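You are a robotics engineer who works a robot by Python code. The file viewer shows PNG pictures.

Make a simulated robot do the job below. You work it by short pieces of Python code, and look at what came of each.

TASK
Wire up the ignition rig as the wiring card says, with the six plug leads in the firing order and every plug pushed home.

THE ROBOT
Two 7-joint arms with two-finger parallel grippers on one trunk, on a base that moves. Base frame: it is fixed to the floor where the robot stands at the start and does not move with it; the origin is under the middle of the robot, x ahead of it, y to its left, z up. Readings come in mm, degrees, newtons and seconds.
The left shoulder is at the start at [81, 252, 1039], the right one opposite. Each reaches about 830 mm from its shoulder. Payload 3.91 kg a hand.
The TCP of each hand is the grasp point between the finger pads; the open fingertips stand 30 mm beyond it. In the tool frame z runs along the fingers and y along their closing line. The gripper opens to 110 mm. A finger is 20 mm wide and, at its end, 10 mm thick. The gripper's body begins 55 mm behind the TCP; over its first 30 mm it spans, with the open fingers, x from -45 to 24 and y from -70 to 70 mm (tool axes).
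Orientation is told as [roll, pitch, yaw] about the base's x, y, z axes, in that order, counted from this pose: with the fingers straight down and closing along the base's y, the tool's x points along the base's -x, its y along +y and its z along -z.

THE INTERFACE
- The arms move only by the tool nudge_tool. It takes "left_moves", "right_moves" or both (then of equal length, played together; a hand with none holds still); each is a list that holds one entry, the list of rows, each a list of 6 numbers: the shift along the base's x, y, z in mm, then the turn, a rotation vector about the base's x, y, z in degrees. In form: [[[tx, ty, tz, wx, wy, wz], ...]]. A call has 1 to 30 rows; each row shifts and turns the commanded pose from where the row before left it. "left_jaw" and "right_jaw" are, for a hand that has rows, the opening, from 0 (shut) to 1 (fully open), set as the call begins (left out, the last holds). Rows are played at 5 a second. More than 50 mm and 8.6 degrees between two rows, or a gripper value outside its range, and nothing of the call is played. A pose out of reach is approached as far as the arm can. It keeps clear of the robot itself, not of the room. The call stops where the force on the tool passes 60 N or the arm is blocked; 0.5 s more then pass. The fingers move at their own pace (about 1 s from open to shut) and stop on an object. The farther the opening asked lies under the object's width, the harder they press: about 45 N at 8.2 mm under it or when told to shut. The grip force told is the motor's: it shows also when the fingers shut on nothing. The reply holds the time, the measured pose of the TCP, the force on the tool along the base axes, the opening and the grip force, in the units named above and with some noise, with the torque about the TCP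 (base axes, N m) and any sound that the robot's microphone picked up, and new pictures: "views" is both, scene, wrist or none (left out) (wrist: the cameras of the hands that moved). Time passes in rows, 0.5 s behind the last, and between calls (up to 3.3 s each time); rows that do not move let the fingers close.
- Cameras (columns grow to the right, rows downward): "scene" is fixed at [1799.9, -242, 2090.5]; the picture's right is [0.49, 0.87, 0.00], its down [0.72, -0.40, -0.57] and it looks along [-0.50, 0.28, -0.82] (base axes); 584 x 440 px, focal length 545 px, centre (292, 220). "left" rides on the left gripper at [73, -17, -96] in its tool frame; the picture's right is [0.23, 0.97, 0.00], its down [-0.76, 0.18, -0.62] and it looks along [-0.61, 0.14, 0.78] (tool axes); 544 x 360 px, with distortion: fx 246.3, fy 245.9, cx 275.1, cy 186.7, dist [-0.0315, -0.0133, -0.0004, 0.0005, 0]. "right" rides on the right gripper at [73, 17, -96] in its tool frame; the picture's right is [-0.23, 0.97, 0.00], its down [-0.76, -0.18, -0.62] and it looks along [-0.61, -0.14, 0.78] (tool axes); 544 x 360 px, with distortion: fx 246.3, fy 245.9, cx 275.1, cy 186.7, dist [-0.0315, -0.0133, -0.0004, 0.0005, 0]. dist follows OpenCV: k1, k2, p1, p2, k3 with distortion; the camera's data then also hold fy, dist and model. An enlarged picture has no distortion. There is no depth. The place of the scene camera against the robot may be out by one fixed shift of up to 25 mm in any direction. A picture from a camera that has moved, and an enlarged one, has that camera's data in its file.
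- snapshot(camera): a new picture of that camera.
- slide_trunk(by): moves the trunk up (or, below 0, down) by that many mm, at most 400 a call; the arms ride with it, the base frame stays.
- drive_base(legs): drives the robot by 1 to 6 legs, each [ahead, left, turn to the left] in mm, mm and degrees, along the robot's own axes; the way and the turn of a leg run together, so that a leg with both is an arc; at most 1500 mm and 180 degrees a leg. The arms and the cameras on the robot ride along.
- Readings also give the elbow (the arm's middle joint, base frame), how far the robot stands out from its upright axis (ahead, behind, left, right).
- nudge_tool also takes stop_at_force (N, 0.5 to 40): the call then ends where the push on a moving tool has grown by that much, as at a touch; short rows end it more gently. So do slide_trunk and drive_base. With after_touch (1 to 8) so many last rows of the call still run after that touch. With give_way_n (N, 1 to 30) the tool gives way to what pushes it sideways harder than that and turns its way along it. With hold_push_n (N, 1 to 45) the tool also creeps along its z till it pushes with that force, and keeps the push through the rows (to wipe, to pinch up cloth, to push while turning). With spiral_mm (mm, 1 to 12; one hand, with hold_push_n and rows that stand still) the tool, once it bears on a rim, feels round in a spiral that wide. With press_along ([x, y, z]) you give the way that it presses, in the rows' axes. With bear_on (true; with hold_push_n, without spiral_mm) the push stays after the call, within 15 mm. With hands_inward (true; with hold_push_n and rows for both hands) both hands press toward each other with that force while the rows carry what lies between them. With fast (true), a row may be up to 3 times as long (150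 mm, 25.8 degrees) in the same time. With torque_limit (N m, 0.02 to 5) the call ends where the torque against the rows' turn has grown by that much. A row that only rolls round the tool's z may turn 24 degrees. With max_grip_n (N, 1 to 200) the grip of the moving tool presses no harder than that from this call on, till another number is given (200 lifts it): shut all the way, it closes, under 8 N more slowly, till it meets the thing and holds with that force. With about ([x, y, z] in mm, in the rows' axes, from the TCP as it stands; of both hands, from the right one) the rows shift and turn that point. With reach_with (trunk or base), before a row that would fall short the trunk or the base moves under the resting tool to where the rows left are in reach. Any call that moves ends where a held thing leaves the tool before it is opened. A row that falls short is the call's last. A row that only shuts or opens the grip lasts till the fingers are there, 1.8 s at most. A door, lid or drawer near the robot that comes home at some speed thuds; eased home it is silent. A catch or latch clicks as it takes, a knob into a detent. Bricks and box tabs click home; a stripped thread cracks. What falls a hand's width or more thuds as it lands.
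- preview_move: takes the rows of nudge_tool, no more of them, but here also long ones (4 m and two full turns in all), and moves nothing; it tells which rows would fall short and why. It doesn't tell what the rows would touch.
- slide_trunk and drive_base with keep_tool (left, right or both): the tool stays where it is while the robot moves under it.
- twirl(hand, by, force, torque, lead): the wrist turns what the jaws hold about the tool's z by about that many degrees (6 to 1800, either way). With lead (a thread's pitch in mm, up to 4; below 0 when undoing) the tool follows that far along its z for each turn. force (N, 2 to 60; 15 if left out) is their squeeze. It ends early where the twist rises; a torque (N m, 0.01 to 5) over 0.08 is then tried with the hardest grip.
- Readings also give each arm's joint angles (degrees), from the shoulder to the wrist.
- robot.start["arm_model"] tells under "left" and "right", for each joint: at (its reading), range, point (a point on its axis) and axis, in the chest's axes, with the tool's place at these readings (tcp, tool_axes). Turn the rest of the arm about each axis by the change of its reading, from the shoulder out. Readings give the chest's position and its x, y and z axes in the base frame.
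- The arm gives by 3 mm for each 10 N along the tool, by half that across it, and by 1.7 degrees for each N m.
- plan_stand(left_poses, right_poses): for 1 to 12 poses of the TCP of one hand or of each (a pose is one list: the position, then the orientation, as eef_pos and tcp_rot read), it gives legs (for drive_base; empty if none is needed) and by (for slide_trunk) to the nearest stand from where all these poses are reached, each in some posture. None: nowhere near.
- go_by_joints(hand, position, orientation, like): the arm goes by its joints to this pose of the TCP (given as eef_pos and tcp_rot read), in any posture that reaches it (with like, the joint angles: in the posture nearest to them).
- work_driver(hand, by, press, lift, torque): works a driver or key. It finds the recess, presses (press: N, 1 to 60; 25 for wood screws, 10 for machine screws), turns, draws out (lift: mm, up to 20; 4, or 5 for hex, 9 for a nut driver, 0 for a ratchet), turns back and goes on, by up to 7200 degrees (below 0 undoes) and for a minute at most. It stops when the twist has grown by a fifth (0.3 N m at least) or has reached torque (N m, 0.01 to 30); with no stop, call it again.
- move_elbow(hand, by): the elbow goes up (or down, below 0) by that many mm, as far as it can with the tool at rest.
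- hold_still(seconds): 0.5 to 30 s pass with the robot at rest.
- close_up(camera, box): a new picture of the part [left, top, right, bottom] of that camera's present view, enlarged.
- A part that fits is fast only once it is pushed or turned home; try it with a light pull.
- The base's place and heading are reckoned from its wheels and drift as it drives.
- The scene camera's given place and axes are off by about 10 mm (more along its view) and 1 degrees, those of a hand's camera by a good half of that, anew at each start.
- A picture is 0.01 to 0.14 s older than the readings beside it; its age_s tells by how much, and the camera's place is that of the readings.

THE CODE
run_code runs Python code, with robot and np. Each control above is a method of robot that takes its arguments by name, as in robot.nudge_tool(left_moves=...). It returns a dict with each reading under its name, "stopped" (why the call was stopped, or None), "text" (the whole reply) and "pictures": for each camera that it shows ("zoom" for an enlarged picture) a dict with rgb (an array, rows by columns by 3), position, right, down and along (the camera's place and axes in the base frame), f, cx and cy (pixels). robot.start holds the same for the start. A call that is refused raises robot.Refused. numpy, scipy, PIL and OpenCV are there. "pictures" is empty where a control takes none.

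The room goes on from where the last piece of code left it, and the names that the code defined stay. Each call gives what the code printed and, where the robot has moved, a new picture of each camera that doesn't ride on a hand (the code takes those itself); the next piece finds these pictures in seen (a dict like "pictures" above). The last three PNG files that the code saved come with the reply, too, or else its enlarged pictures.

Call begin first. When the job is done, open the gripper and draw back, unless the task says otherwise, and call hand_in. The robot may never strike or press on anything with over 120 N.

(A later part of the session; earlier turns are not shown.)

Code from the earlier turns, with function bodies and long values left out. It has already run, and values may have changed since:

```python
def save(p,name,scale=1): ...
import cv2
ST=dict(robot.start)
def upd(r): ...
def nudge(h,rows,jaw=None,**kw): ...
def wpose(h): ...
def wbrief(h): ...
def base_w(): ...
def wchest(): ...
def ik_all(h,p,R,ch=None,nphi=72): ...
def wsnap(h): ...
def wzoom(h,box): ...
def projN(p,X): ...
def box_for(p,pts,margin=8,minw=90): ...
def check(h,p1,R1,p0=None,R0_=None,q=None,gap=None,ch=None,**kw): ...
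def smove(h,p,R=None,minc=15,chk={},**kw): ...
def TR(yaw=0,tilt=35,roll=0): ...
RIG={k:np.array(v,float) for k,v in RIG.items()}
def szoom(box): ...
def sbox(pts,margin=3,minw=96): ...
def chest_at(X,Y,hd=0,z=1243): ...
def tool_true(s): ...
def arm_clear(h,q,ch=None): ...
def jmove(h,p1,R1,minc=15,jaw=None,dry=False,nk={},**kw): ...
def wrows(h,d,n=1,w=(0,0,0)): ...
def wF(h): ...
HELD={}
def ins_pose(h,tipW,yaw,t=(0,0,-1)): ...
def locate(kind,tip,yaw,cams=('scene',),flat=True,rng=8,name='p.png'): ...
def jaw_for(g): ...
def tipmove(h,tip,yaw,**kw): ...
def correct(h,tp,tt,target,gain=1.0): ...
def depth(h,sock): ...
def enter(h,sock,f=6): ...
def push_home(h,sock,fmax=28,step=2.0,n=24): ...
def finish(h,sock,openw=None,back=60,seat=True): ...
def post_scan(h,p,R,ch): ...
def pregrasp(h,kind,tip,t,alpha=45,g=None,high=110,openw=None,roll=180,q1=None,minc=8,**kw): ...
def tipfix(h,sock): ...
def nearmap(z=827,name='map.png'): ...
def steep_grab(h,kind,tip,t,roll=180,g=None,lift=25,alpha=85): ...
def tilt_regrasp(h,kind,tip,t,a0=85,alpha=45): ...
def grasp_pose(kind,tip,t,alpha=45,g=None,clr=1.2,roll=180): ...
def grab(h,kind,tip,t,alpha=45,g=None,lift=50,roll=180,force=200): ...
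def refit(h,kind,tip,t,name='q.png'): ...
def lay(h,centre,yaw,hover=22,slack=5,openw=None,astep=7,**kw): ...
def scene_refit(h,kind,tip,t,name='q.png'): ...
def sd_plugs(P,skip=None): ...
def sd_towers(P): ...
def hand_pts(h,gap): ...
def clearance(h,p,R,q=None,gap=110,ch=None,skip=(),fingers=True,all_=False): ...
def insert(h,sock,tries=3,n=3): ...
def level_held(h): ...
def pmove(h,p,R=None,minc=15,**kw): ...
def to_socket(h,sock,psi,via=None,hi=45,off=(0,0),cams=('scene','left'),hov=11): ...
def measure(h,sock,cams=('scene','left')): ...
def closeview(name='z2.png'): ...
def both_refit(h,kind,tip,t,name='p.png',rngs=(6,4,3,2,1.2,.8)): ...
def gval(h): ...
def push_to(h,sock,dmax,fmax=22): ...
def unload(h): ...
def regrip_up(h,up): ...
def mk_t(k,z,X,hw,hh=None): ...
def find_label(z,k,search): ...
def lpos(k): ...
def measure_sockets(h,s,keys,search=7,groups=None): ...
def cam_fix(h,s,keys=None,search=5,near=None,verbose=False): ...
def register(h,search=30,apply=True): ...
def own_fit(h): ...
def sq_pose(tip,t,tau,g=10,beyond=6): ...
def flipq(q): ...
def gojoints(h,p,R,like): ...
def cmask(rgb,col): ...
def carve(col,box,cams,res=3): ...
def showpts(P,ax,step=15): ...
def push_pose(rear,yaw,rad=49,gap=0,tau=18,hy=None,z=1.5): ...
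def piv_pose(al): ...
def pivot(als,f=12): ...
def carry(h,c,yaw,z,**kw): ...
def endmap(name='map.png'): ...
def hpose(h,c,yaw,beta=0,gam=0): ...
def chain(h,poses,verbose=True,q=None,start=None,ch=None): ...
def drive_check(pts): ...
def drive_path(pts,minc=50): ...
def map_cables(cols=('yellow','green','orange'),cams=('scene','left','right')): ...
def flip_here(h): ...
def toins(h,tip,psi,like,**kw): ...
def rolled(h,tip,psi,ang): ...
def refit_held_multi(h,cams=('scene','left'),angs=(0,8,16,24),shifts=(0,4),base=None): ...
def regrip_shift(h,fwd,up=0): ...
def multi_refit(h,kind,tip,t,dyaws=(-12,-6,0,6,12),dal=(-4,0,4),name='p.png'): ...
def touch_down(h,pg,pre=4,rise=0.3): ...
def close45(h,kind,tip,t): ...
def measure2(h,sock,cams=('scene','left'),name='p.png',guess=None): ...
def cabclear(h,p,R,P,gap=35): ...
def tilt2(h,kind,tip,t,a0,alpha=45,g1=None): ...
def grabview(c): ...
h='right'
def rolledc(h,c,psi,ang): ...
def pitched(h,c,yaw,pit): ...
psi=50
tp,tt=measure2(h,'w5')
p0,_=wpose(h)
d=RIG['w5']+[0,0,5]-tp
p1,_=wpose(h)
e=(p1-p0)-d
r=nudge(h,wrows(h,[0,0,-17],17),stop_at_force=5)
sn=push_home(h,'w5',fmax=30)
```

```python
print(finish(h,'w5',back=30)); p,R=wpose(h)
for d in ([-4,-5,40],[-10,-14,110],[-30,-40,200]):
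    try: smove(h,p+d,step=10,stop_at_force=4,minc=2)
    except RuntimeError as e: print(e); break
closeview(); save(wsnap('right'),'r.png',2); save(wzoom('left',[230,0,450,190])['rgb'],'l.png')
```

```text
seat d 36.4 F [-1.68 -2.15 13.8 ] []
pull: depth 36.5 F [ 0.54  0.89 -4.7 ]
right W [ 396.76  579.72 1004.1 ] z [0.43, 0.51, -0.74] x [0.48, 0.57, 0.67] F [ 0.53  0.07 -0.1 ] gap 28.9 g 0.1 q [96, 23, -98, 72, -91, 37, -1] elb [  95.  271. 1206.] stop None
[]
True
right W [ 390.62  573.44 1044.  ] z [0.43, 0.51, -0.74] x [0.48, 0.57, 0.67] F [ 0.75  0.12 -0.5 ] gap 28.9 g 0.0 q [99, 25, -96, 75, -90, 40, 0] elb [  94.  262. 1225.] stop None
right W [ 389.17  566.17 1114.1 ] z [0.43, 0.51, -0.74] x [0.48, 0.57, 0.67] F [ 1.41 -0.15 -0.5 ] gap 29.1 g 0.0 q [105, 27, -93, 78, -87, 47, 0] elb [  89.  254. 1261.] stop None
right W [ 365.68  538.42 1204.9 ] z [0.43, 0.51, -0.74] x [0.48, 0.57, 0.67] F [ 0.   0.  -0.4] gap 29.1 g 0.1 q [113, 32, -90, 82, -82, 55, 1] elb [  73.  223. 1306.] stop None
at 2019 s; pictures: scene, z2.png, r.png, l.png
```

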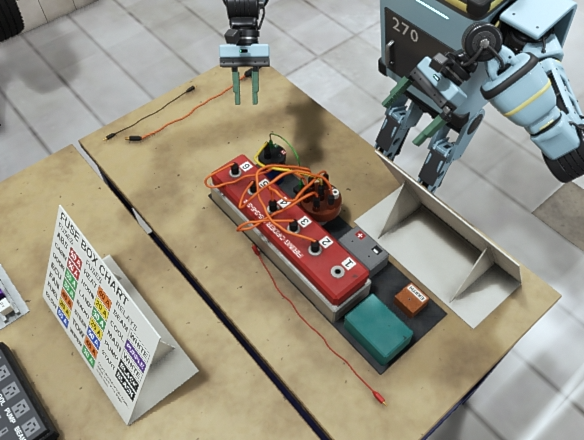

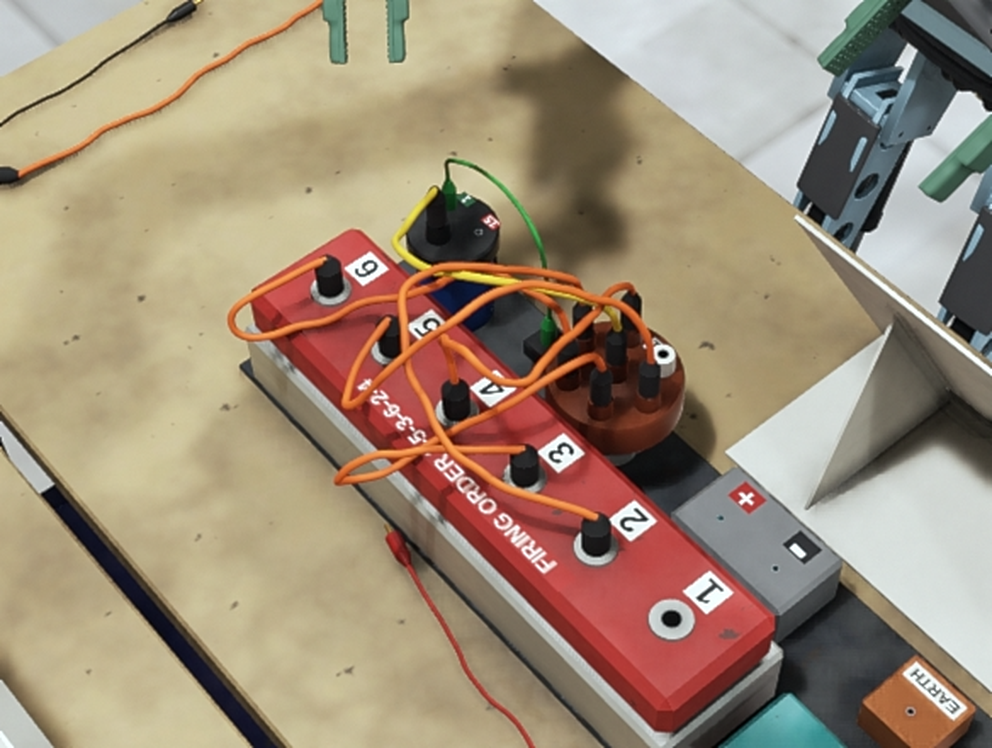

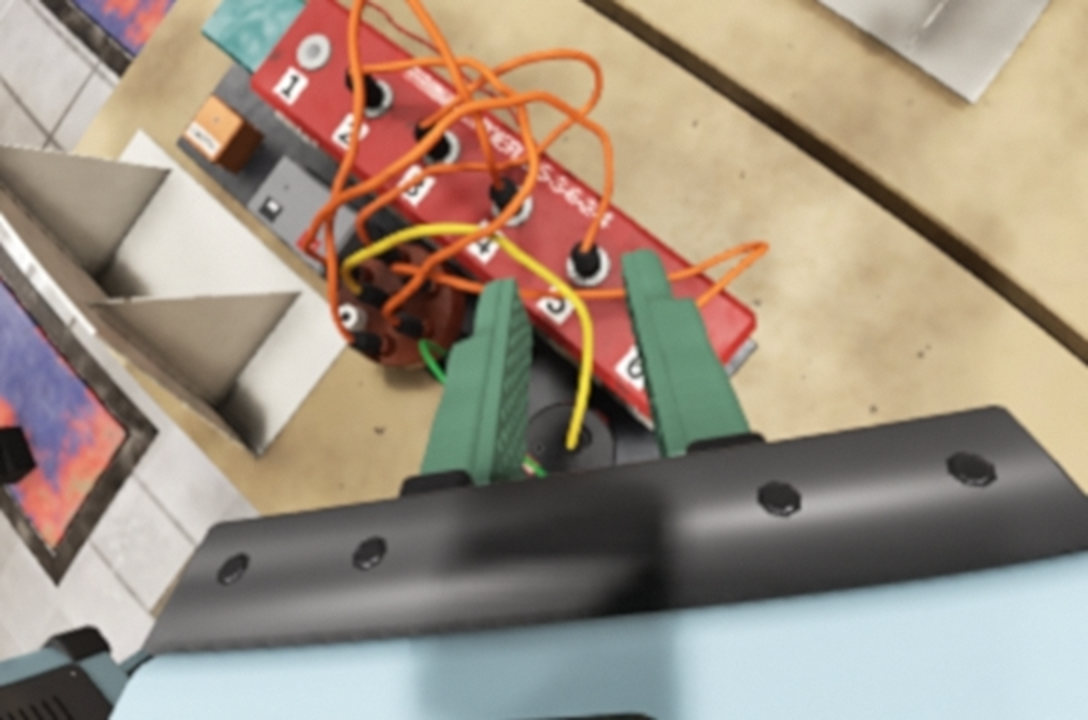

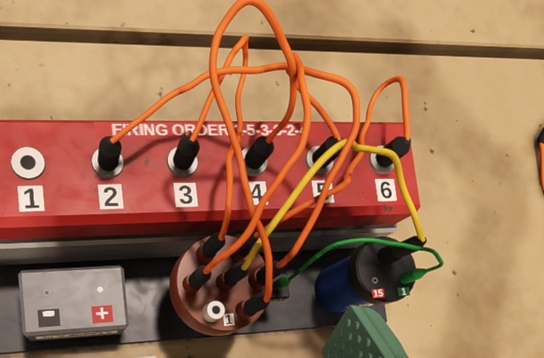

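```python
smove(h,[280,470,1220],TR(15,50,0),step=25)
tipB,tB=locate('pin',[545,103],-42,cams=('scene',))
pg,Rg=grasp_pose('pin',tipB,tB,45,g=9)
for Yb in (400,450,500,550): print(Yb,[post_scan(h,pg,Rg,chest_at(-237,Yb,0,z)) for z in (1243,1192)])
HELD[h]=dict(kind='pin',tip=Rg.T@(tipB-pg),t=Rg.T@tB)
for psi in (10,20,25,30,35,40): p1,R1=ins_pose(h,RIG['t1']-[0,0,16],psi); print(psi,clearance(h,p1,R1,gap=22,all_=True,skip=('towers','cap')),clearance(h,p1+[0,0,40],R1,gap=16))
del HELD[h]
```

```text
right W [ 282.24  469.94 1219.  ] z [0.74, 0.2, -0.64] x [0.62, 0.16, 0.77] F [ 0.46 -0.22 -0.6 ] gap 29.1 g 0.0 q [123, 47, -97, 119, -118, 65, 66] elb [  13.  152. 1334.] stop None
pin tip [547.03 106.01 827.99] yaw -41.1 pitch -0.0 [(147, 145)]
400 [None, None]
450 [None, (38, 15, 131, [82, -2, -6, 17, 146, 52, -119])]
500 [None, (39, 16, 133, [89, 11, -84, 18, -143, 49, -108])]
550 [None, None]
10 [(3.4, 'card', [-24.0, -70.0, -115.0]), (5.7, 'plugs', [10.0, 23.0, 10.0]), (69.8, 'distb', [-10.0, 21.0, 30.0])] (-1.7, 'card', [0.0, -70.0, -115.0])
20 [(2.5, 'plugs', [10.0, 28.0, 0.0]), (15.5, 'card', [0.0, -70.0, -115.0]), (68.5, 'distb', [-10.0, 21.0, 30.0])] (8.4, 'card', [24.0, -70.0, -115.0])
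25 [(0.2, 'plugs', [0.0, 28.0, 0.0]), (21.4, 'card', [24.0, -70.0, -115.0]), (68.1, 'distb', [-10.0, 21.0, 30.0])] (14.3, 'plugs', [-10.0, 18.0, 30.0])
30 [(0.0, 'plugs', [0.0, 28.0, 0.0]), (28.9, 'card', [24.0, -70.0, -115.0]), (67.8, 'distb', [-10.0, 21.0, 30.0])] (14.7, 'plugs', [-10.0, 18.0, 30.0])
35 [(-2.1, 'plugs', [0.0, 28.0, 0.0]), (37.2, 'card', [24.0, -70.0, -100.0]), (67.7, 'distb', [-10.0, 21.0, 30.0])] (14.5, 'plugs', [-10.0, 19.0, 20.0])
40 [(-4.8, 'plugs', [-10.0, 28.0, 0.0]), (44.4, 'card', [24.0, -70.0, -100.0]), (67.8, 'distb', [-10.0, 21.0, 30.0])] (14.5, 'plugs', [-10.0, 19.0, 20.0])
at 2020 s; pictures: scene, p.png
```

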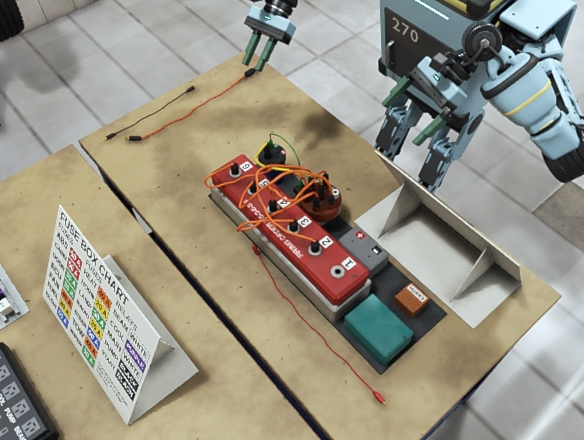

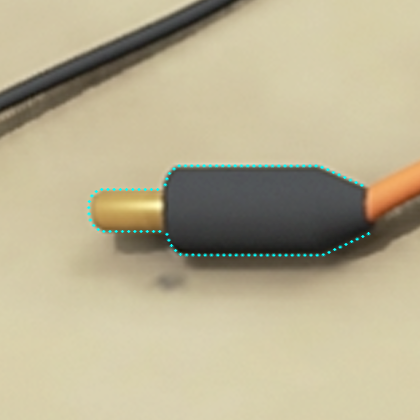

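```python
ql=np.array(ST['left_joint angles']); print(ql)
for Yb in (420,450,480):
    for z in (1192,1160,1130):
        ch=chest_at(-237,Yb,0,z); Q,E,m=ik_all(h,pg,Rg,ch,nphi=48); 
        k=np.where((Q[:,5]<0)&(m>6))[0] if len(Q) else []
        best=max([(round(float(m[i])),Q[i].round().astype(int).tolist()) for i in k],default=None)
        print(Yb,z,best,'left',round(arm_clear('left',ql,ch)))
```

```text
[  89.    56.5  -39.4  129.3   73.4  -97.4 -132.9]
420 1192 None left 68
420 1160 (36, [100, 13, -101, 38, 45, -61, 87]) left 30
420 1130 (41, [103, 18, -93, 48, 40, -69, 87]) left -9
450 1192 (15, [95, 4, -126, 17, 72, -47, 80]) left 77
450 1160 (37, [100, 16, -104, 39, 48, -59, 86]) left 39
450 1130 (44, [104, 21, -96, 49, 42, -66, 86]) left 0
480 1192 (17, [96, 7, -128, 19, 75, -45, 79]) left 77
480 1160 (38, [101, 19, -106, 40, 50, -56, 85]) left 39
480 1130 (47, [105, 24, -98, 50, 44, -63, 85]) left 8
at 2020 s; pictures: none, as the robot has not moved
```

```python
smove(h,[250,520,1220],TR(15,50,0),step=25)
drive_path([(-240,480,0)]); register(h,search=20); print(base_w())
r=upd(robot.move_elbow(hand='left',by=60)); wbrief('left'); ql=np.array(ST['left_joint angles']); print(round(arm_clear('left',ql,chest_at(-237,480,0,1168))))
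smove(h,[290,180,1150],TR(5,58,0),jaw=jaw_for(30)); flip_here(h)
print(jmove(h,[380,170,1080],Rg,q1=[105,50,-95,95,40,-75,85],dry=True))
```

```text
right W [ 249.31  520.87 1221.  ] z [0.74, 0.19, -0.65] x [0.62, 0.17, 0.76] F [0.54 0.48 0.2 ] gap 29.1 g 0.1 q [126, 40, -97, 123, -118, 71, 76] elb [  33.  185. 1346.] stop None
drive clearance (134, 'left', 'card', [-236.0, 614.0, -0.0])
base [-246.34  482.71   -0.32] stop None []
reg right 7 dx,dy,dpsi,dz [-0.44  0.49 -0.05  1.61] res 0.2
reg right 11 dx,dy,dpsi,dz [0.12 0.01 0.03 1.54] res 0.42
[-245.85  481.96   -0.3 ]
left W [ 190.35  732.47 1271.2 ] z [0.68, -0.19, -0.71] x [0.69, -0.18, 0.71] F [-0.24 -0.14  0.9 ] gap 109.8 g 0.0 q [109, 64, -63, 129, 79, -85, -130] elb [ -56. 1021. 1276.] stop None
83
right W [ 288.64  180.07 1148.7 ] z [0.85, 0.08, -0.53] x [0.52, 0.05, 0.85] F [ 0.24 -0.27  0.7 ] gap 30.1 g 0.0 q [115, 68, -104, 123, -140, 54, 70] elb [ -75.  -67. 1267.] stop None
right W [ 287.53  180.56 1148.1 ] z [0.85, 0.08, -0.52] x [0.52, 0.05, 0.85] F [-0.36  0.2   0.4 ] gap 30.1 g 0.1 q [118, 68, -106, 123, 40, -53, -110] elb [ -77.  -68. 1273.] stop None
{'ok': True, 'clear': (232.2, 'table', [10.0, -15.0, 30.0]), 'other': 366, 'margin': 21, 'jump': 11, 'q1': [105, 50, -95, 95, 40, -75, 85], 'n': 29}
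{'ok': True, 'clear': (232.2, 'table', [10.0, -15.0, 30.0]), 'other': 366, 'margin': 21, 'jump': 11, 'q1': [105, 50, -95, 95, 40, -75, 85], 'n': 29}
at 2032 s; pictures: scene, 4921_zoom.png, 4922_zoom.png, 4923_zoom.png
```

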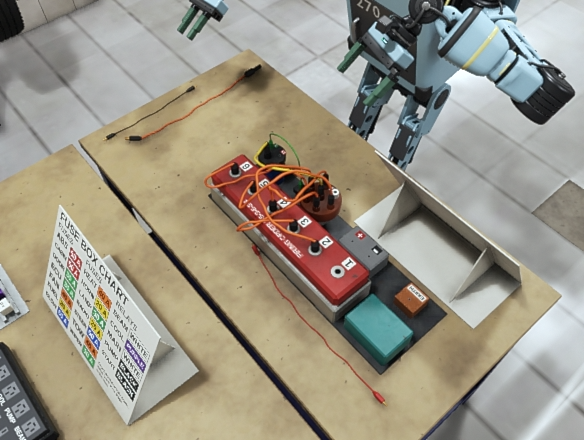

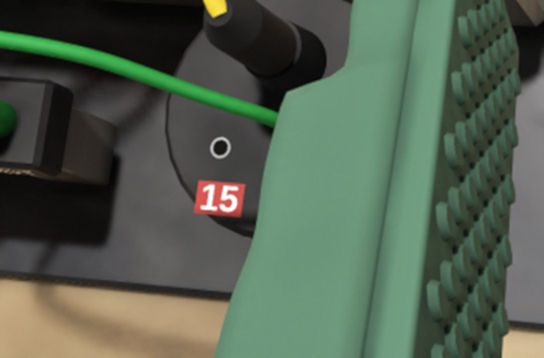

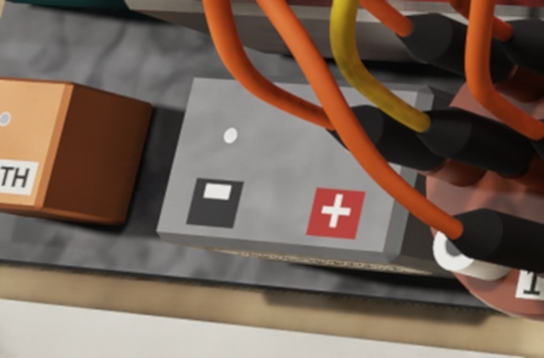

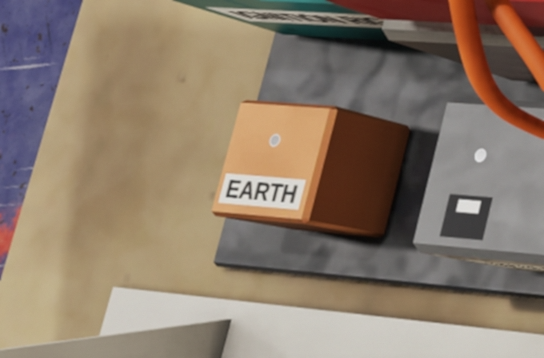

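```python
jmove(h,[380,170,1080],Rg,q1=[105,50,-95,95,40,-75,85])
r=upd(robot.slide_trunk(by=-80)); print(r['stopped'],wchest()[0]); print(clearance('left',*wpose('left'),q=ST['left_joint angles'],all_=True))
print(post_scan(h,pg,Rg,None))
tipB,tB=pregrasp(h,'pin',tipB,tB,high=80,g=9,q1=[104,22,-100,48,45,-65,85])
```

```text
right W [ 380.65  168.59 1080.4 ] z [0.54, -0.46, -0.71] x [-0.53, 0.47, -0.71] F [-0.63 -0.46  0.  ] gap 30.1 g 0.1 q [84, 36, -67, 87, 30, -96, 81] elb [  50.   54. 1167.] stop None
None [-203.19  481.3  1160.  ]
[(81.7, 'card', [-10.0, -55.0, 30.0]), (199.2, 'plugs', [-10.0, -65.0, 30.0]), (227.6, 'towers', [-10.0, -55.0, 30.0])]
(98, 39, 116, [89, 17, -59, 41, 15, -66, 70])
grasp clearance (207.8, 'engine', [0.0, 0.0, -190.0])
right W [512.51 139.31 926.7 ] z [0.53, -0.47, -0.7] x [-0.53, 0.46, -0.71] F [-0.7   0.08  0.4 ] gap 30.1 g 0.1 q [86, 15, -34, 52, 0, -78, 57] elb [ 111.  162. 1012.] stop None
right W [513.89 133.39 869.6 ] z [0.53, -0.47, -0.71] x [-0.53, 0.47, -0.71] F [ 0.24 -0.68 -0.1 ] gap 30.1 g 0.1 q [84, 13, -34, 45, -2, -70, 60] elb [ 108.  174. 1002.] stop None
lateral 2.4 dz -1.6 dyaw 0.6 [(101, 87)]
at 2043 s; pictures: scene, p.png
```

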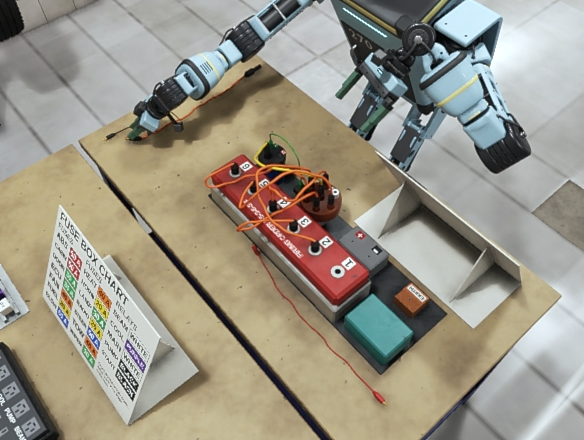

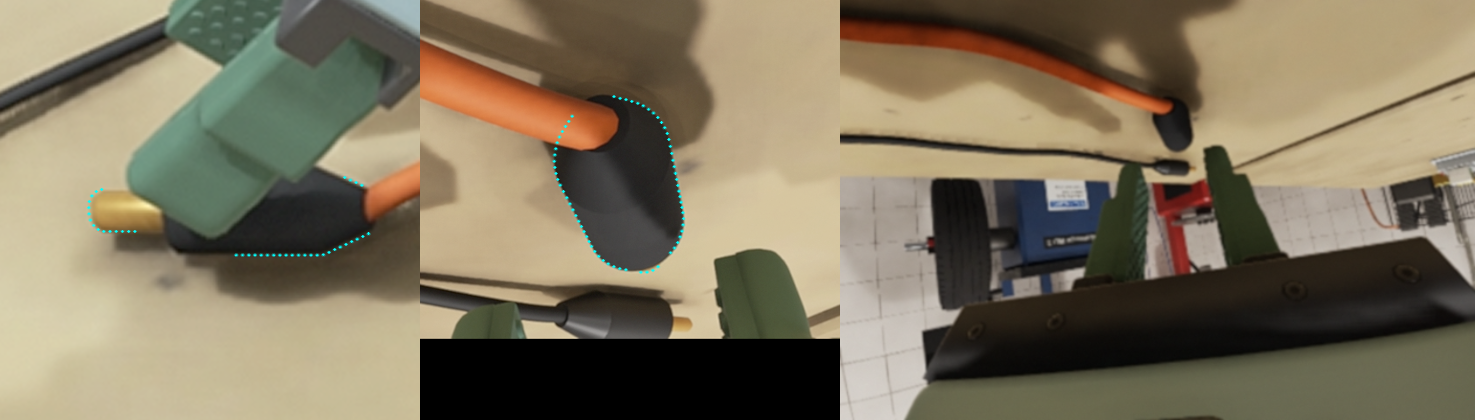

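```python
pg,Rg=grasp_pose('pin',tipB,tB,45,g=9); print(touch_down(h,pg))
tip2,t2=both_refit(h,'pin',tipB,tB,rngs=(3,2,1.2,.8))
def show_fingers(h,name='q.png',m=30,cam='scene'):
    tl=tool_true(wsnap(h)); p,R=tl; c=p+R@[0,0,20]; C=np.array([c+np.array([x,y,z])*m for x in(-1,1) for y in(-1,1) for z in(-1,1)])
    z=szoom(sbox(C)) if cam=='scene' else wzoom(cam,box_for(wsnap(cam),C,2)); im=np.ascontiguousarray(z['rgb']).astype(np.uint8); k=2; im=cv2.resize(im,None,fx=k,fy=k); g=ST[h+'_finger_gap']/2
    for s in (-1,1):
        P=np.array([[x,s*y,30] for x,y in ((-10,g),(10,g),(10,g+10),(-10,g+10))])@R.T+p; uv=projN(z,P)*k
        cv2.polylines(im,[np.round(uv).astype(np.int32)],True,(255,0,255),1)
    save(im,name)
show_fingers(h)
```

```text
touch True [-0.14  0.78 -0.08] F [-0.75  0.29  0.2 ]
True
refit [546.67 106.67 828.07] yaw -43.3 moved [-1.94 -1.15  0.08] [(60, 50), (103, 42)] body centre in tool [ 2.1  -0.83 26.03]
at 2047 s; pictures: scene, p.png, q.png
```

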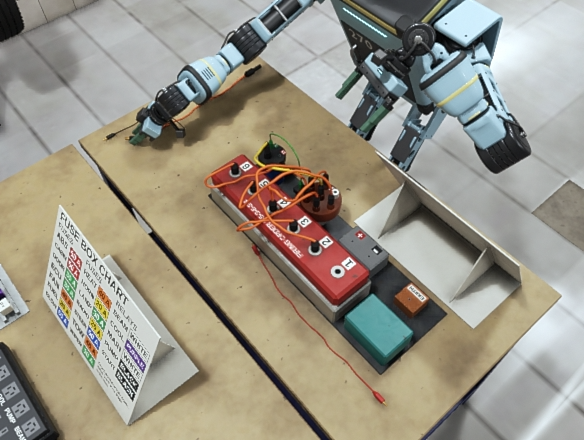

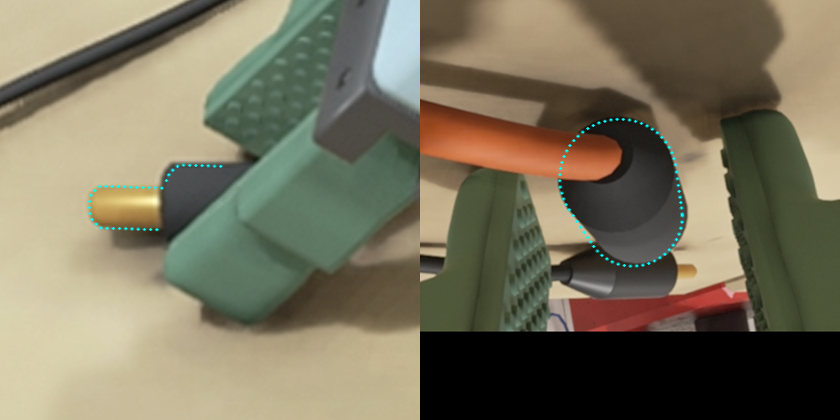

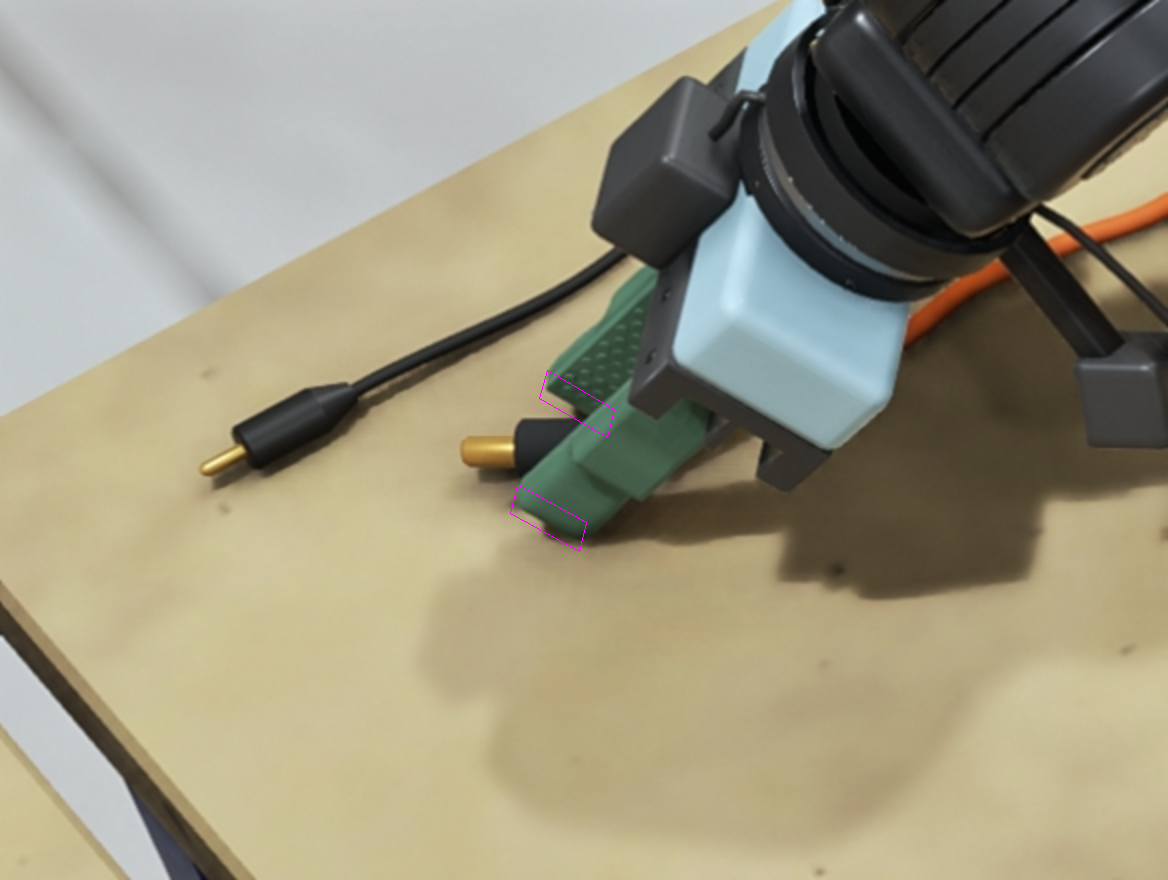

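```python
p,R=wpose(h); nudge(h,wrows(h,tB*1.9-R[:,1]*1.0+[0,0,1.0],2)+[[0]*6]*2); r=nudge(h,wrows(h,[0,0,-6],6),stop_at_force=3); nudge(h,wrows(h,[0,0,0.3])); print(wpose(h)[0]-p)
close45(h,'pin',tip2+1.0*tB,tB); ims=[own_fit(h)]; show_fingers(h,'p.png')
for d in ([0,0,15],[0,0,15],[-8,3,0]):
    r=nudge(h,wrows(h,d,2)+[[0]*6]); ims.append(own_fit(h))
save(np.hstack(ims),'q.png')
```

```text
[ 0.96 -1.9  -0.4 ]
gap 15.1 {'kind': 'pin', 'tip': array([-18.9 ,   0.  ,  47.68]), 't': array([-0.71,  0.  ,  0.71])} g 9.9 axis depth 8.0
own: axis depth from corner 6.66 y -0.43 gap 15.1 [(51, 44)]
own: axis depth from corner 6.7 y -0.45 gap 15.1 [(50, 39)]
own: axis depth from corner 6.75 y -0.38 gap 15.1 [(50, 39)]
own: axis depth from corner 6.75 y -0.4 gap 15.1 [(50, 37)]
at 2053 s; pictures: scene, p.png, q.png
```

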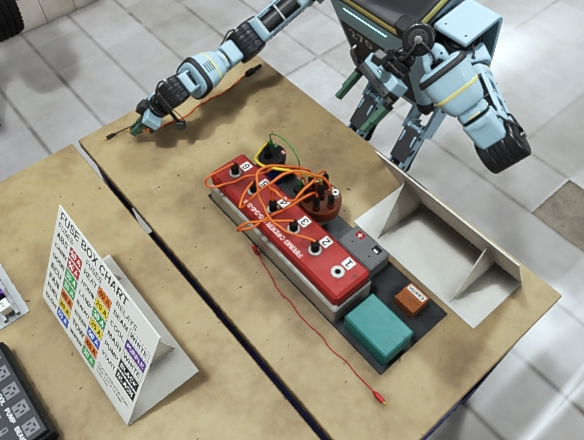

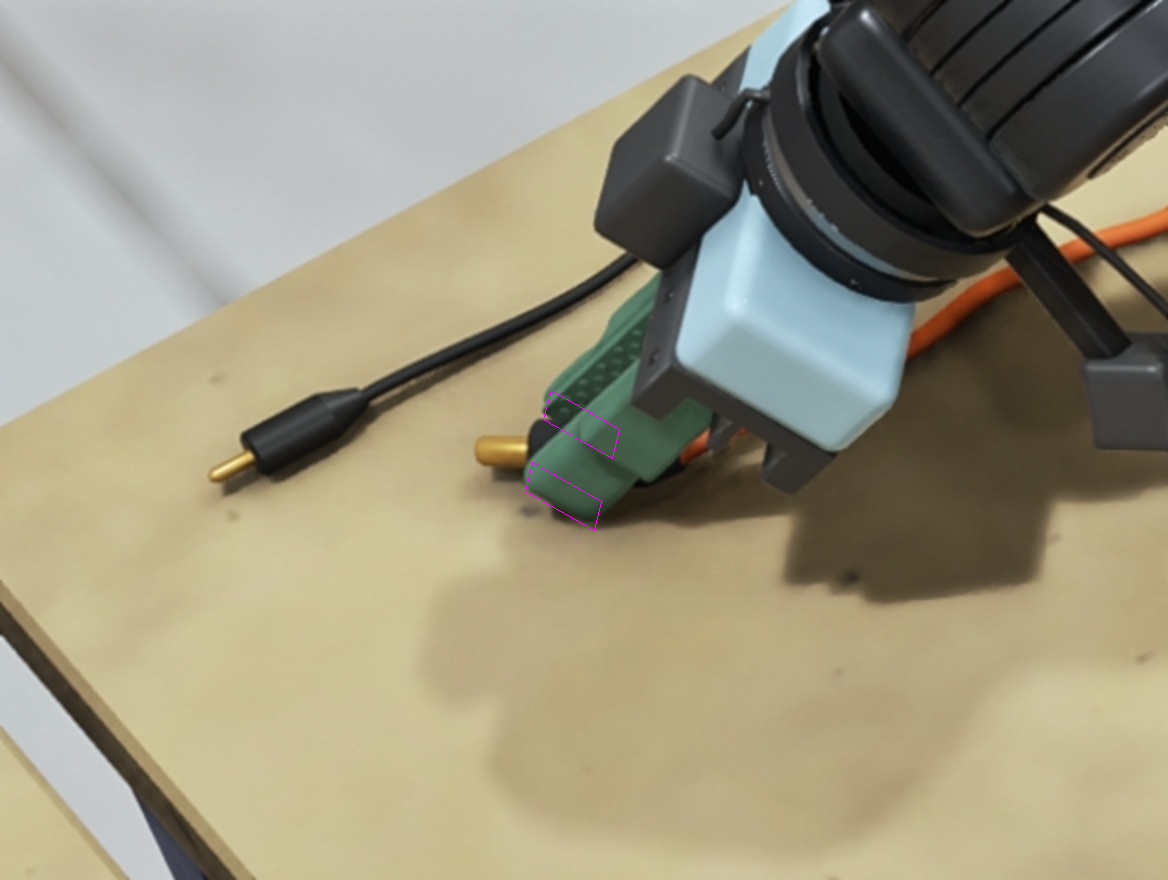

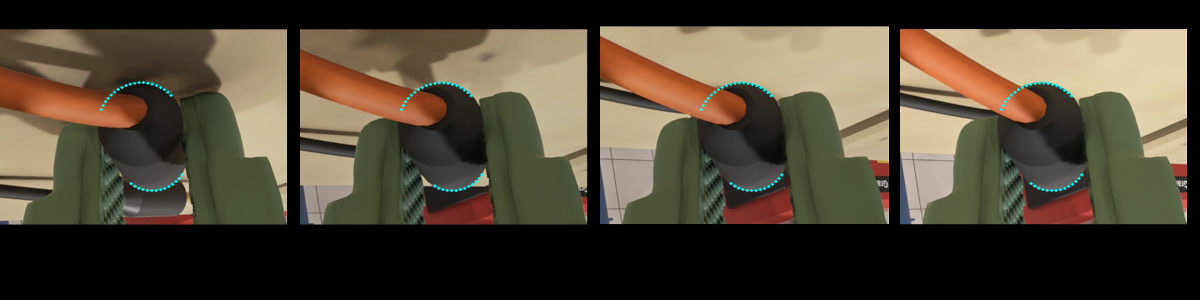

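```python
nudge(h,wrows(h,[8,-3,-24],4)+[[0]*6]); r=nudge(h,wrows(h,[0,0,-12],12),stop_at_force=3); print(bool(r['stopped']),wpose(h)[0],wF(h))
nudge(h,[[0]*6]*2,jaw=jaw_for(21)); 
for i in range(6):
    nudge(h,wrows(h,[0,0,-0.7],1)+[[0]*6]*2); F=wF(h); print(wpose(h)[0],F)
    if F[2]>2.0: break
close45(h,'pin',tip2+1.0*tB,tB); print(wF(h)); ims=[own_fit(h)]; show_fingers(h,'p.png')
for d in ([0,0,15],[0,0,15],[-8,3,0]):
    r=nudge(h,wrows(h,d,2)+[[0]*6]); ims.append(own_fit(h))
save(np.hstack(ims),'q.png')
```

```text
True [515.   137.33 849.  ] [0.68 0.24 0.  ]
[514.95 137.14 848.7 ] [0.8  0.31 2.1 ]
gap 15.3 {'kind': 'pin', 'tip': array([-17.76,   0.  ,  47.77]), 't': array([-0.71,  0.  ,  0.71])} g 9.1 axis depth 7.2
[-0.78 -0.21  0.  ]
own: axis depth from corner 7.37 y -0.4 gap 15.3 [(50, 45)]
own: axis depth from corner 7.42 y -0.44 gap 15.3 [(50, 39)]
own: axis depth from corner 7.29 y -0.08 gap 15.2 [(50, 20)]
own: axis depth from corner 7.41 y -0.31 gap 15.2 [(51, 20)]
at 2062 s; pictures: scene, p.png, q.png
```

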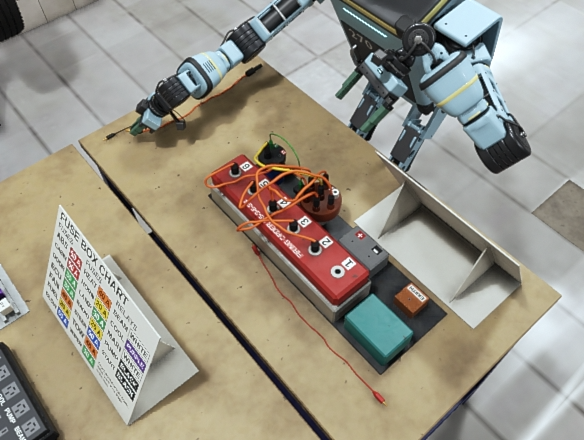

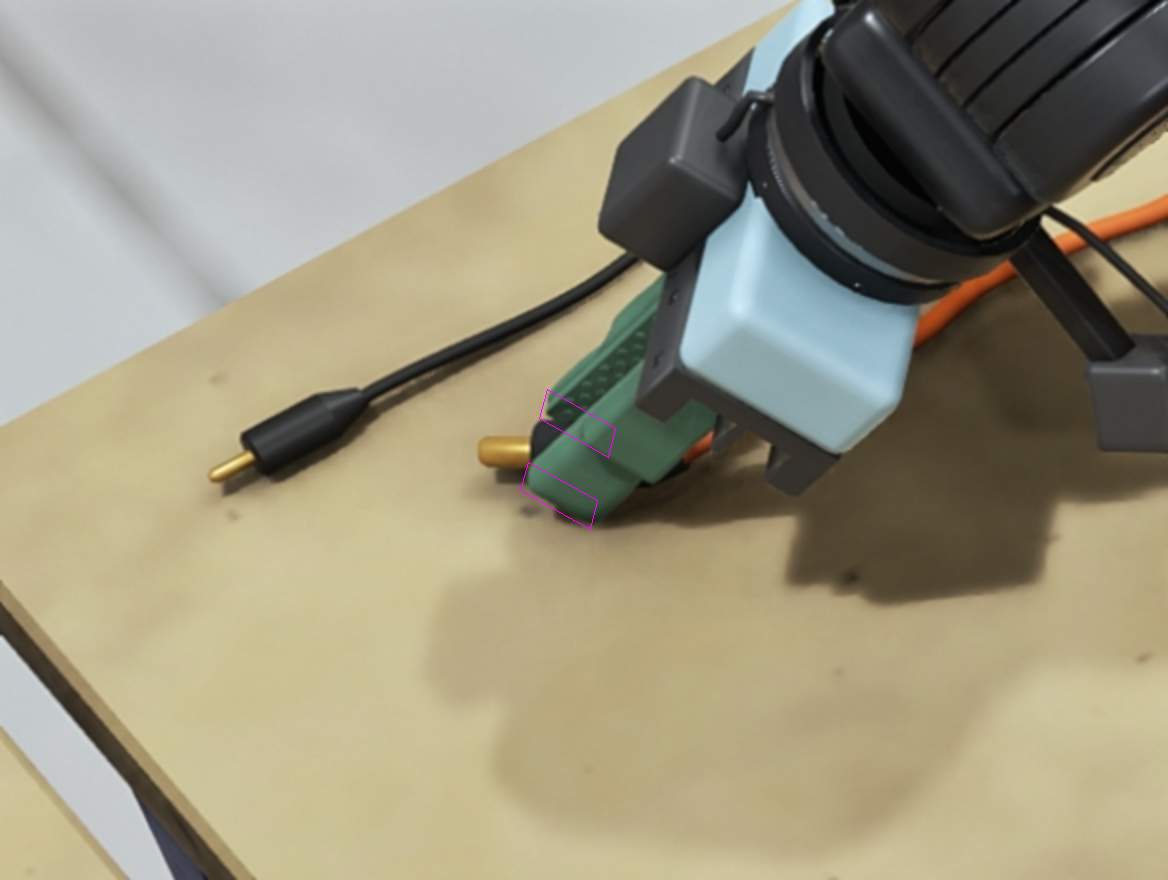

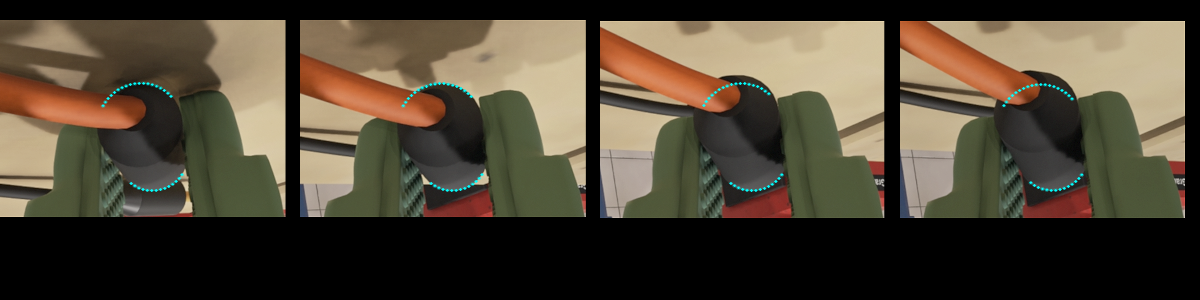

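```python
nudge(h,wrows(h,[8,-3,-22],4)+[[0]*6]); r=nudge(h,wrows(h,[0,0,-14],14),stop_at_force=3); print(bool(r['stopped']),wpose(h)[0],wF(h))
nudge(h,wrows(h,[0,0,0.5])); nudge(h,[[0]*6]*2,jaw=jaw_for(24)); del HELD[h]
tip2,t2=both_refit(h,'pin',tipB,tB,rngs=(4,3,2,1.2,.8))
for al,g in ((60,12),(65,13),(70,13),(80,14),(90,14)):
    pg,Rg=grasp_pose('pin',tip2,t2,al,g=g); HELD[h]=dict(kind='pin',tip=Rg.T@(tip2-pg),t=Rg.T@t2); print('alpha',al,'pick',post_scan(h,pg,Rg,None),post_scan(h,pg,Rg,chest_at(-237,450,0,1120)))
    for psi in (5,12,20):
        p1,R1=ins_pose(h,RIG['t1']-[0,0,16],psi); print('  ',psi,clearance(h,p1,R1,gap=21,all_=True,skip=('towers',)),[(lambda b:b and b[:3])(post_scan(h,p1,R1,chest_at(Xb,630))) for Xb in (-238,-320,-400)])
del HELD[h]
```

```text
True [514.76 138.01 850.2 ] [-0.   -0.41  0.  ]
refit [546.22 107.14 828.05] yaw -42.2 moved [-2.39 -0.68  0.06] [(48, 31), (98, 31)] body centre in tool [ 5.19 -0.76 27.02]
alpha 60 pick None (85, 34, 147, [105, 17, -82, 36, -128, 71, -113])
   5 [(4.2, 'card', [-24.0, -70.0, -115.0]), (8.0, 'plugs', [10.0, 22.0, 20.0]), (19.3, 'cap', [-10.0, -10.0, 30.0])] [(50, 20, 75), (46, 18, 79), (30, 12, 81)]
   12 [(2.9, 'card', [0.0, -70.0, -115.0]), (6.3, 'plugs', [10.0, 22.0, 10.0]), (19.3, 'cap', [-10.0, -10.0, 30.0])] [(60, 24, 94), (55, 22, 97), (41, 16, 98)]
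   20 [(4.9, 'plugs', [0.0, 22.0, 10.0]), (17.3, 'card', [24.0, -70.0, -115.0]), (19.3, 'cap', [-10.0, -10.0, 30.0])] [(71, 28, 117), (66, 26, 118), (51, 21, 118)]
alpha 65 pick None (58, 23, 138, [96, 1, -1, 25, -16, -77, 43])
   5 [(5.2, 'card', [-24.0, -70.0, -115.0]), (7.9, 'plugs', [10.0, 22.0, 20.0]), (19.9, 'cap', [-10.0, -10.0, 30.0])] [(50, 20, 76), (46, 18, 80), (31, 12, 83)]
   12 [(2.6, 'card', [24.0, -70.0, -115.0]), (6.5, 'plugs', [10.0, 22.0, 10.0]), (19.9, 'cap', [-10.0, -10.0, 30.0])] [(61, 24, 97), (56, 22, 99), (42, 17, 101)]
   20 [(4.9, 'plugs', [0.0, 22.0, 10.0]), (19.2, 'card', [24.0, -70.0, -100.0]), (19.9, 'cap', [-10.0, -10.0, 30.0])] [(72, 29, 120), (67, 27, 121), (53, 21, 121)]
alpha 70 pick None None
   5 [(6.7, 'card', [24.0, -70.0, -115.0]), (7.9, 'plugs', [10.0, 22.0, 20.0]), (19.6, 'cap', [-10.0, -10.0, 30.0])] [(51, 20, 77), (46, 18, 80), (31, 12, 83)]
   12 [(2.5, 'card', [24.0, -70.0, -115.0]), (6.6, 'plugs', [10.0, 22.0, 10.0]), (19.6, 'cap', [-10.0, -10.0, 30.0])] [(61, 24, 98), (56, 22, 101), (43, 17, 101)]
   20 [(3.9, 'plugs', [10.0, 28.0, 0.0]), (19.6, 'cap', [-10.0, -10.0, 30.0]), (20.0, 'card', [24.0, -70.0, -100.0])] [(73, 29, 122), (67, 27, 123), (54, 21, 122)]
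alpha 80 pick None None
   5 [(6.5, 'card', [24.0, -70.0, -115.0]), (7.9, 'plugs', [10.0, 22.0, 20.0]), (20.2, 'cap', [-10.0, -10.0, 30.0])] [(50, 20, 76), (44, 18, 79), (28, 11, 80)]
   12 [(4.3, 'card', [24.0, -70.0, -115.0]), (6.8, 'plugs', [10.0, 22.0, 10.0]), (20.2, 'cap', [-10.0, -10.0, 30.0])] [(61, 25, 98), (55, 22, 100), (40, 16, 100)]
   20 [(3.8, 'plugs', [10.0, 28.0, 0.0]), (20.2, 'cap', [-10.0, -10.0, 30.0]), (22.4, 'card', [24.0, -70.0, -100.0])] [(73, 29, 121), (67, 27, 124), (52, 21, 122)]
alpha 90 pick None None
   5 [(7.9, 'plugs', [-10.0, 22.0, 20.0]), (11.2, 'card', [24.0, -70.0, -115.0]), (20.0, 'cap', [-10.0, -10.0, 30.0])] [(49, 20, 72), (41, 16, 73), (20, 8, 73)]
   12 [(6.9, 'plugs', [-10.0, 22.0, 10.0]), (7.7, 'card', [24.0, -70.0, -115.0]), (20.0, 'cap', [-10.0, -10.0, 30.0])] [(60, 24, 90), (52, 21, 96), (34, 13, 94)]
   20 [(4.2, 'plugs', [-10.0, 28.0, 0.0]), (20.0, 'cap', [-10.0, -10.0, 30.0]), (25.9, 'card', [24.0, -70.0, -100.0])] [(72, 29, 93), (64, 25, 102), (46, 18, 107)]
at 2067 s; pictures: scene, p.png
```

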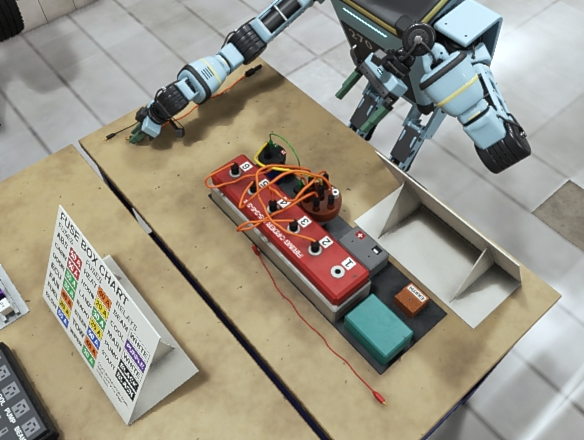

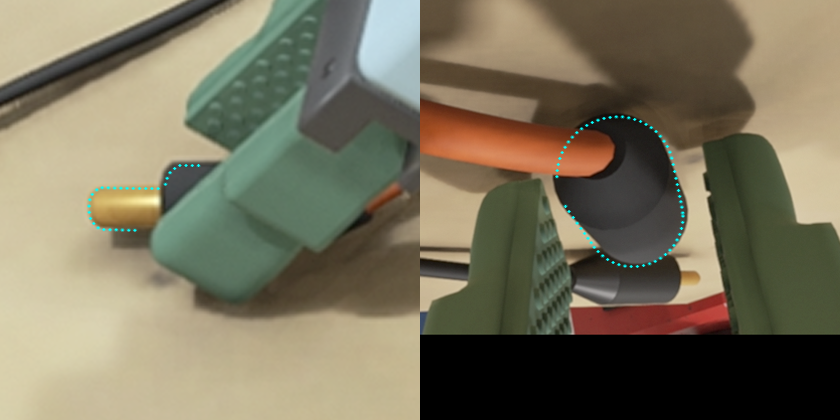

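```python
nudge(h,wrows(h,-tB*1.0+[0,0,0.5],1)+[[0]*6]); r=nudge(h,wrows(h,[0,0,-7],7),stop_at_force=3)
close45(h,'pin',tip2+1.0*tB,tB); nudge(h,wrows(h,[0,0,5],2)+[[0]*6]); own_fit(h)
for c,yw in (((520,170),-20),((500,240),5),((465,305),22),((425,355),32)):
    carry(h,c,yw,6,step=12,astep=4,minc=2); own_fit(h)
tb,tt_=lay(h,(425,355),32,hover=9,openw=22.5); nearmap()
```

```text
gap 15.1 {'kind': 'pin', 'tip': array([-19.23,   0.  ,  48.34]), 't': array([-0.71,  0.  ,  0.71])} g 10.6 axis depth 7.8
own: axis depth from corner 6.9 y -0.44 gap 15.1 [(48, 40)]
right W [502.2  176.61 853.9 ] z [0.67, -0.24, -0.7] x [-0.66, 0.24, -0.71] F [ 0.51 -0.03  0.  ] gap 15.1 g 44.9 q [75, 17, -33, 60, 7, -64, 42] elb [ 80. 144. 966.] stop None
own: axis depth from corner 6.89 y -0.44 gap 15.1 [(50, 43)]
right W [483.65 239.44 854.5 ] z [0.7, 0.06, -0.71] x [-0.71, -0.06, -0.7] F [0.66 0.14 0.4 ] gap 15.1 g 44.3 q [71, 21, -35, 70, 24, -59, 20] elb [ 59. 130. 950.] stop None
own: axis depth from corner 6.93 y -0.37 gap 15.1 [(49, 39)]
right W [447.94 296.53 854.3 ] z [0.65, 0.27, -0.71] x [-0.66, -0.27, -0.71] F [ 0.56  0.58 -0.5 ] gap 15.1 g 45.2 q [69, 23, -38, 78, 37, -58, 8] elb [ 46. 114. 944.] stop None
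own: axis depth from corner 6.98 y -0.38 gap 15.1 [(49, 40)]
right W [409.47 346.79 855.  ] z [0.6, 0.38, -0.7] x [-0.6, -0.37, -0.71] F [-0.73  0.39 -0.4 ] gap 15.1 g 44.7 q [66, 24, -41, 86, 40, -60, 4] elb [ 38. 113. 933.] stop None
own: axis depth from corner 6.88 y -0.38 gap 15.1 [(49, 39)]
right W [409.89 343.18 857.7 ] z [0.6, 0.38, -0.7] x [-0.6, -0.37, -0.71] F [-0.56  0.25  0.3 ] gap 15.1 g 44.7 q [67, 24, -40, 86, 40, -60, 4] elb [ 37. 113. 929.] stop None
touch True [1.67 1.33 0.34] F [0.75 0.53 1.  ]
refit [447.62 370.35 827.94] 31.7 [(92, 78)]
at 2083 s; pictures: scene, q.png, map.png
```

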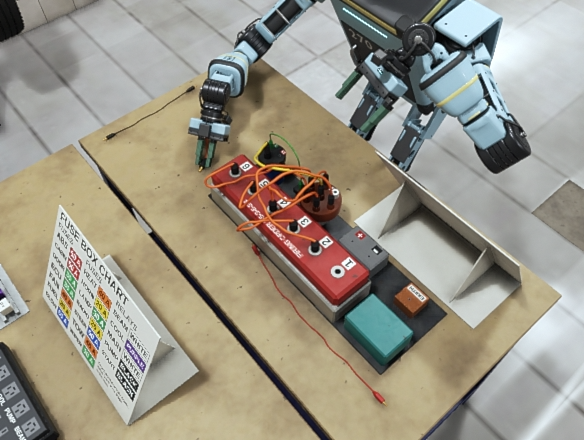

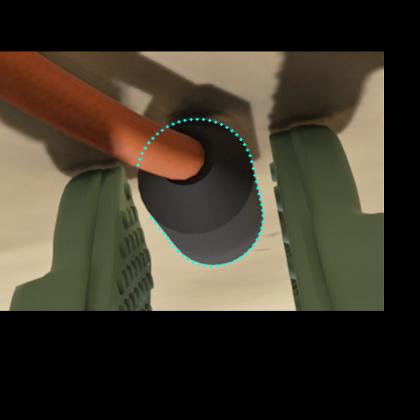

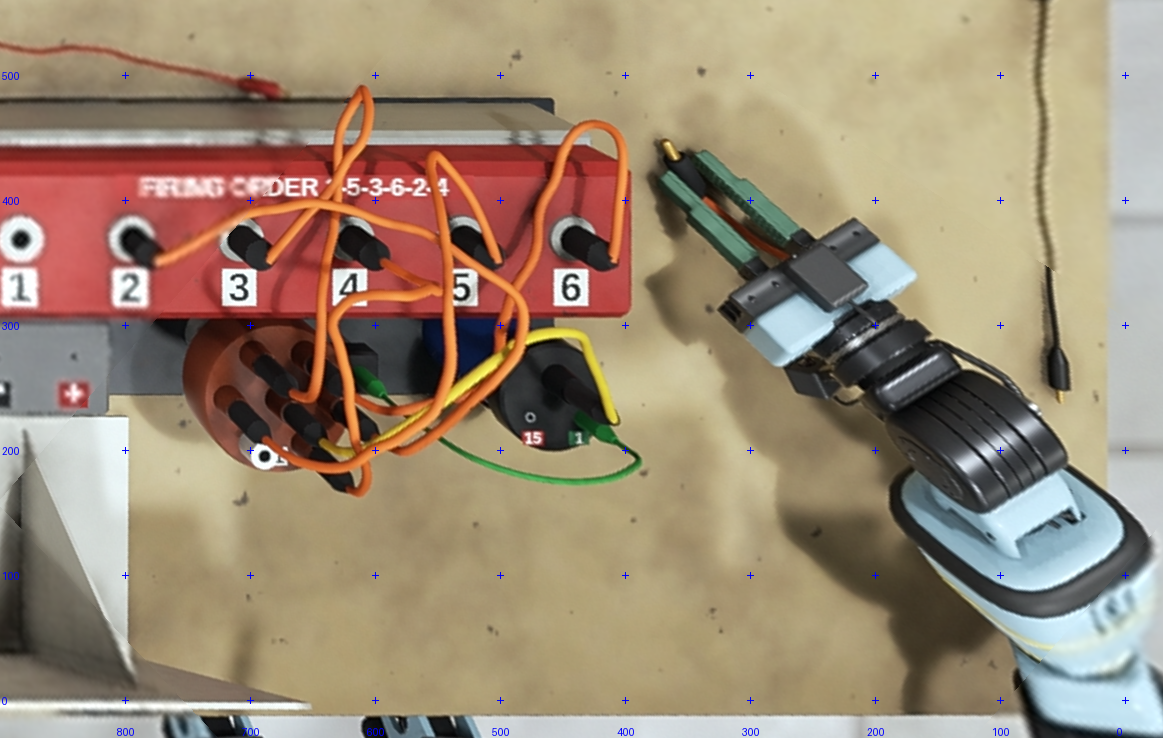

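```python
nudge(h,wrows(h,[0,0,25],3)+[[0]*6],jaw=jaw_for(30))
r=upd(robot.move_elbow(hand='right',by=200)); print(r['stopped']); wbrief(h)
pg,Rg=grasp_pose('pin',tb,tt_,75,g=14); print(post_scan(h,pg,Rg,None),check(h,pg+[0,0,25],Rg,gap=30))
smove(h,pg+[0,0,22],Rg,step=12,astep=5,minc=8,chk=dict(gap=30)); robot.hold_still(seconds=.5)
tipB,tB=both_refit(h,'pin',tb,tt_,rngs=(5,3,2,1.2,.8))
```

```text
None
right W [410.54 348.17 872.2 ] z [0.6, 0.38, -0.7] x [-0.6, -0.37, -0.71] F [-0.09  0.44  0.  ] gap 29.9 g 0.0 q [114, 34, -114, 88, 54, -27, 49] elb [ 108.   69. 1136.] stop None
(108, 43, 162, [104, 20, -90, 62, 79, -67, 12]) {'ok': np.True_, 'clear': (24.1, 'table', [10.0, -25.0, 30.0]), 'margin': 31.7, 'jump': 11, 'q': array([ 115.,   20., -108.,   64.,   95.,  -59.,   13.])}
right W [415.1  348.25 875.5 ] z [0.22, 0.14, -0.97] x [-0.82, -0.51, -0.26] F [-0.51  0.03  0.7 ] gap 29.9 g 0.0 q [118, 18, -116, 64, 101, -55, 12] elb [ 139.  149. 1159.] stop None
refit [448.21 370.71 828.04] yaw 31.1 moved [0.59 0.37 0.1 ] [(110, 77), (136, 114)] body centre in tool [ 1.46  1.04 49.43]
at 2089 s; pictures: scene, p.png
```

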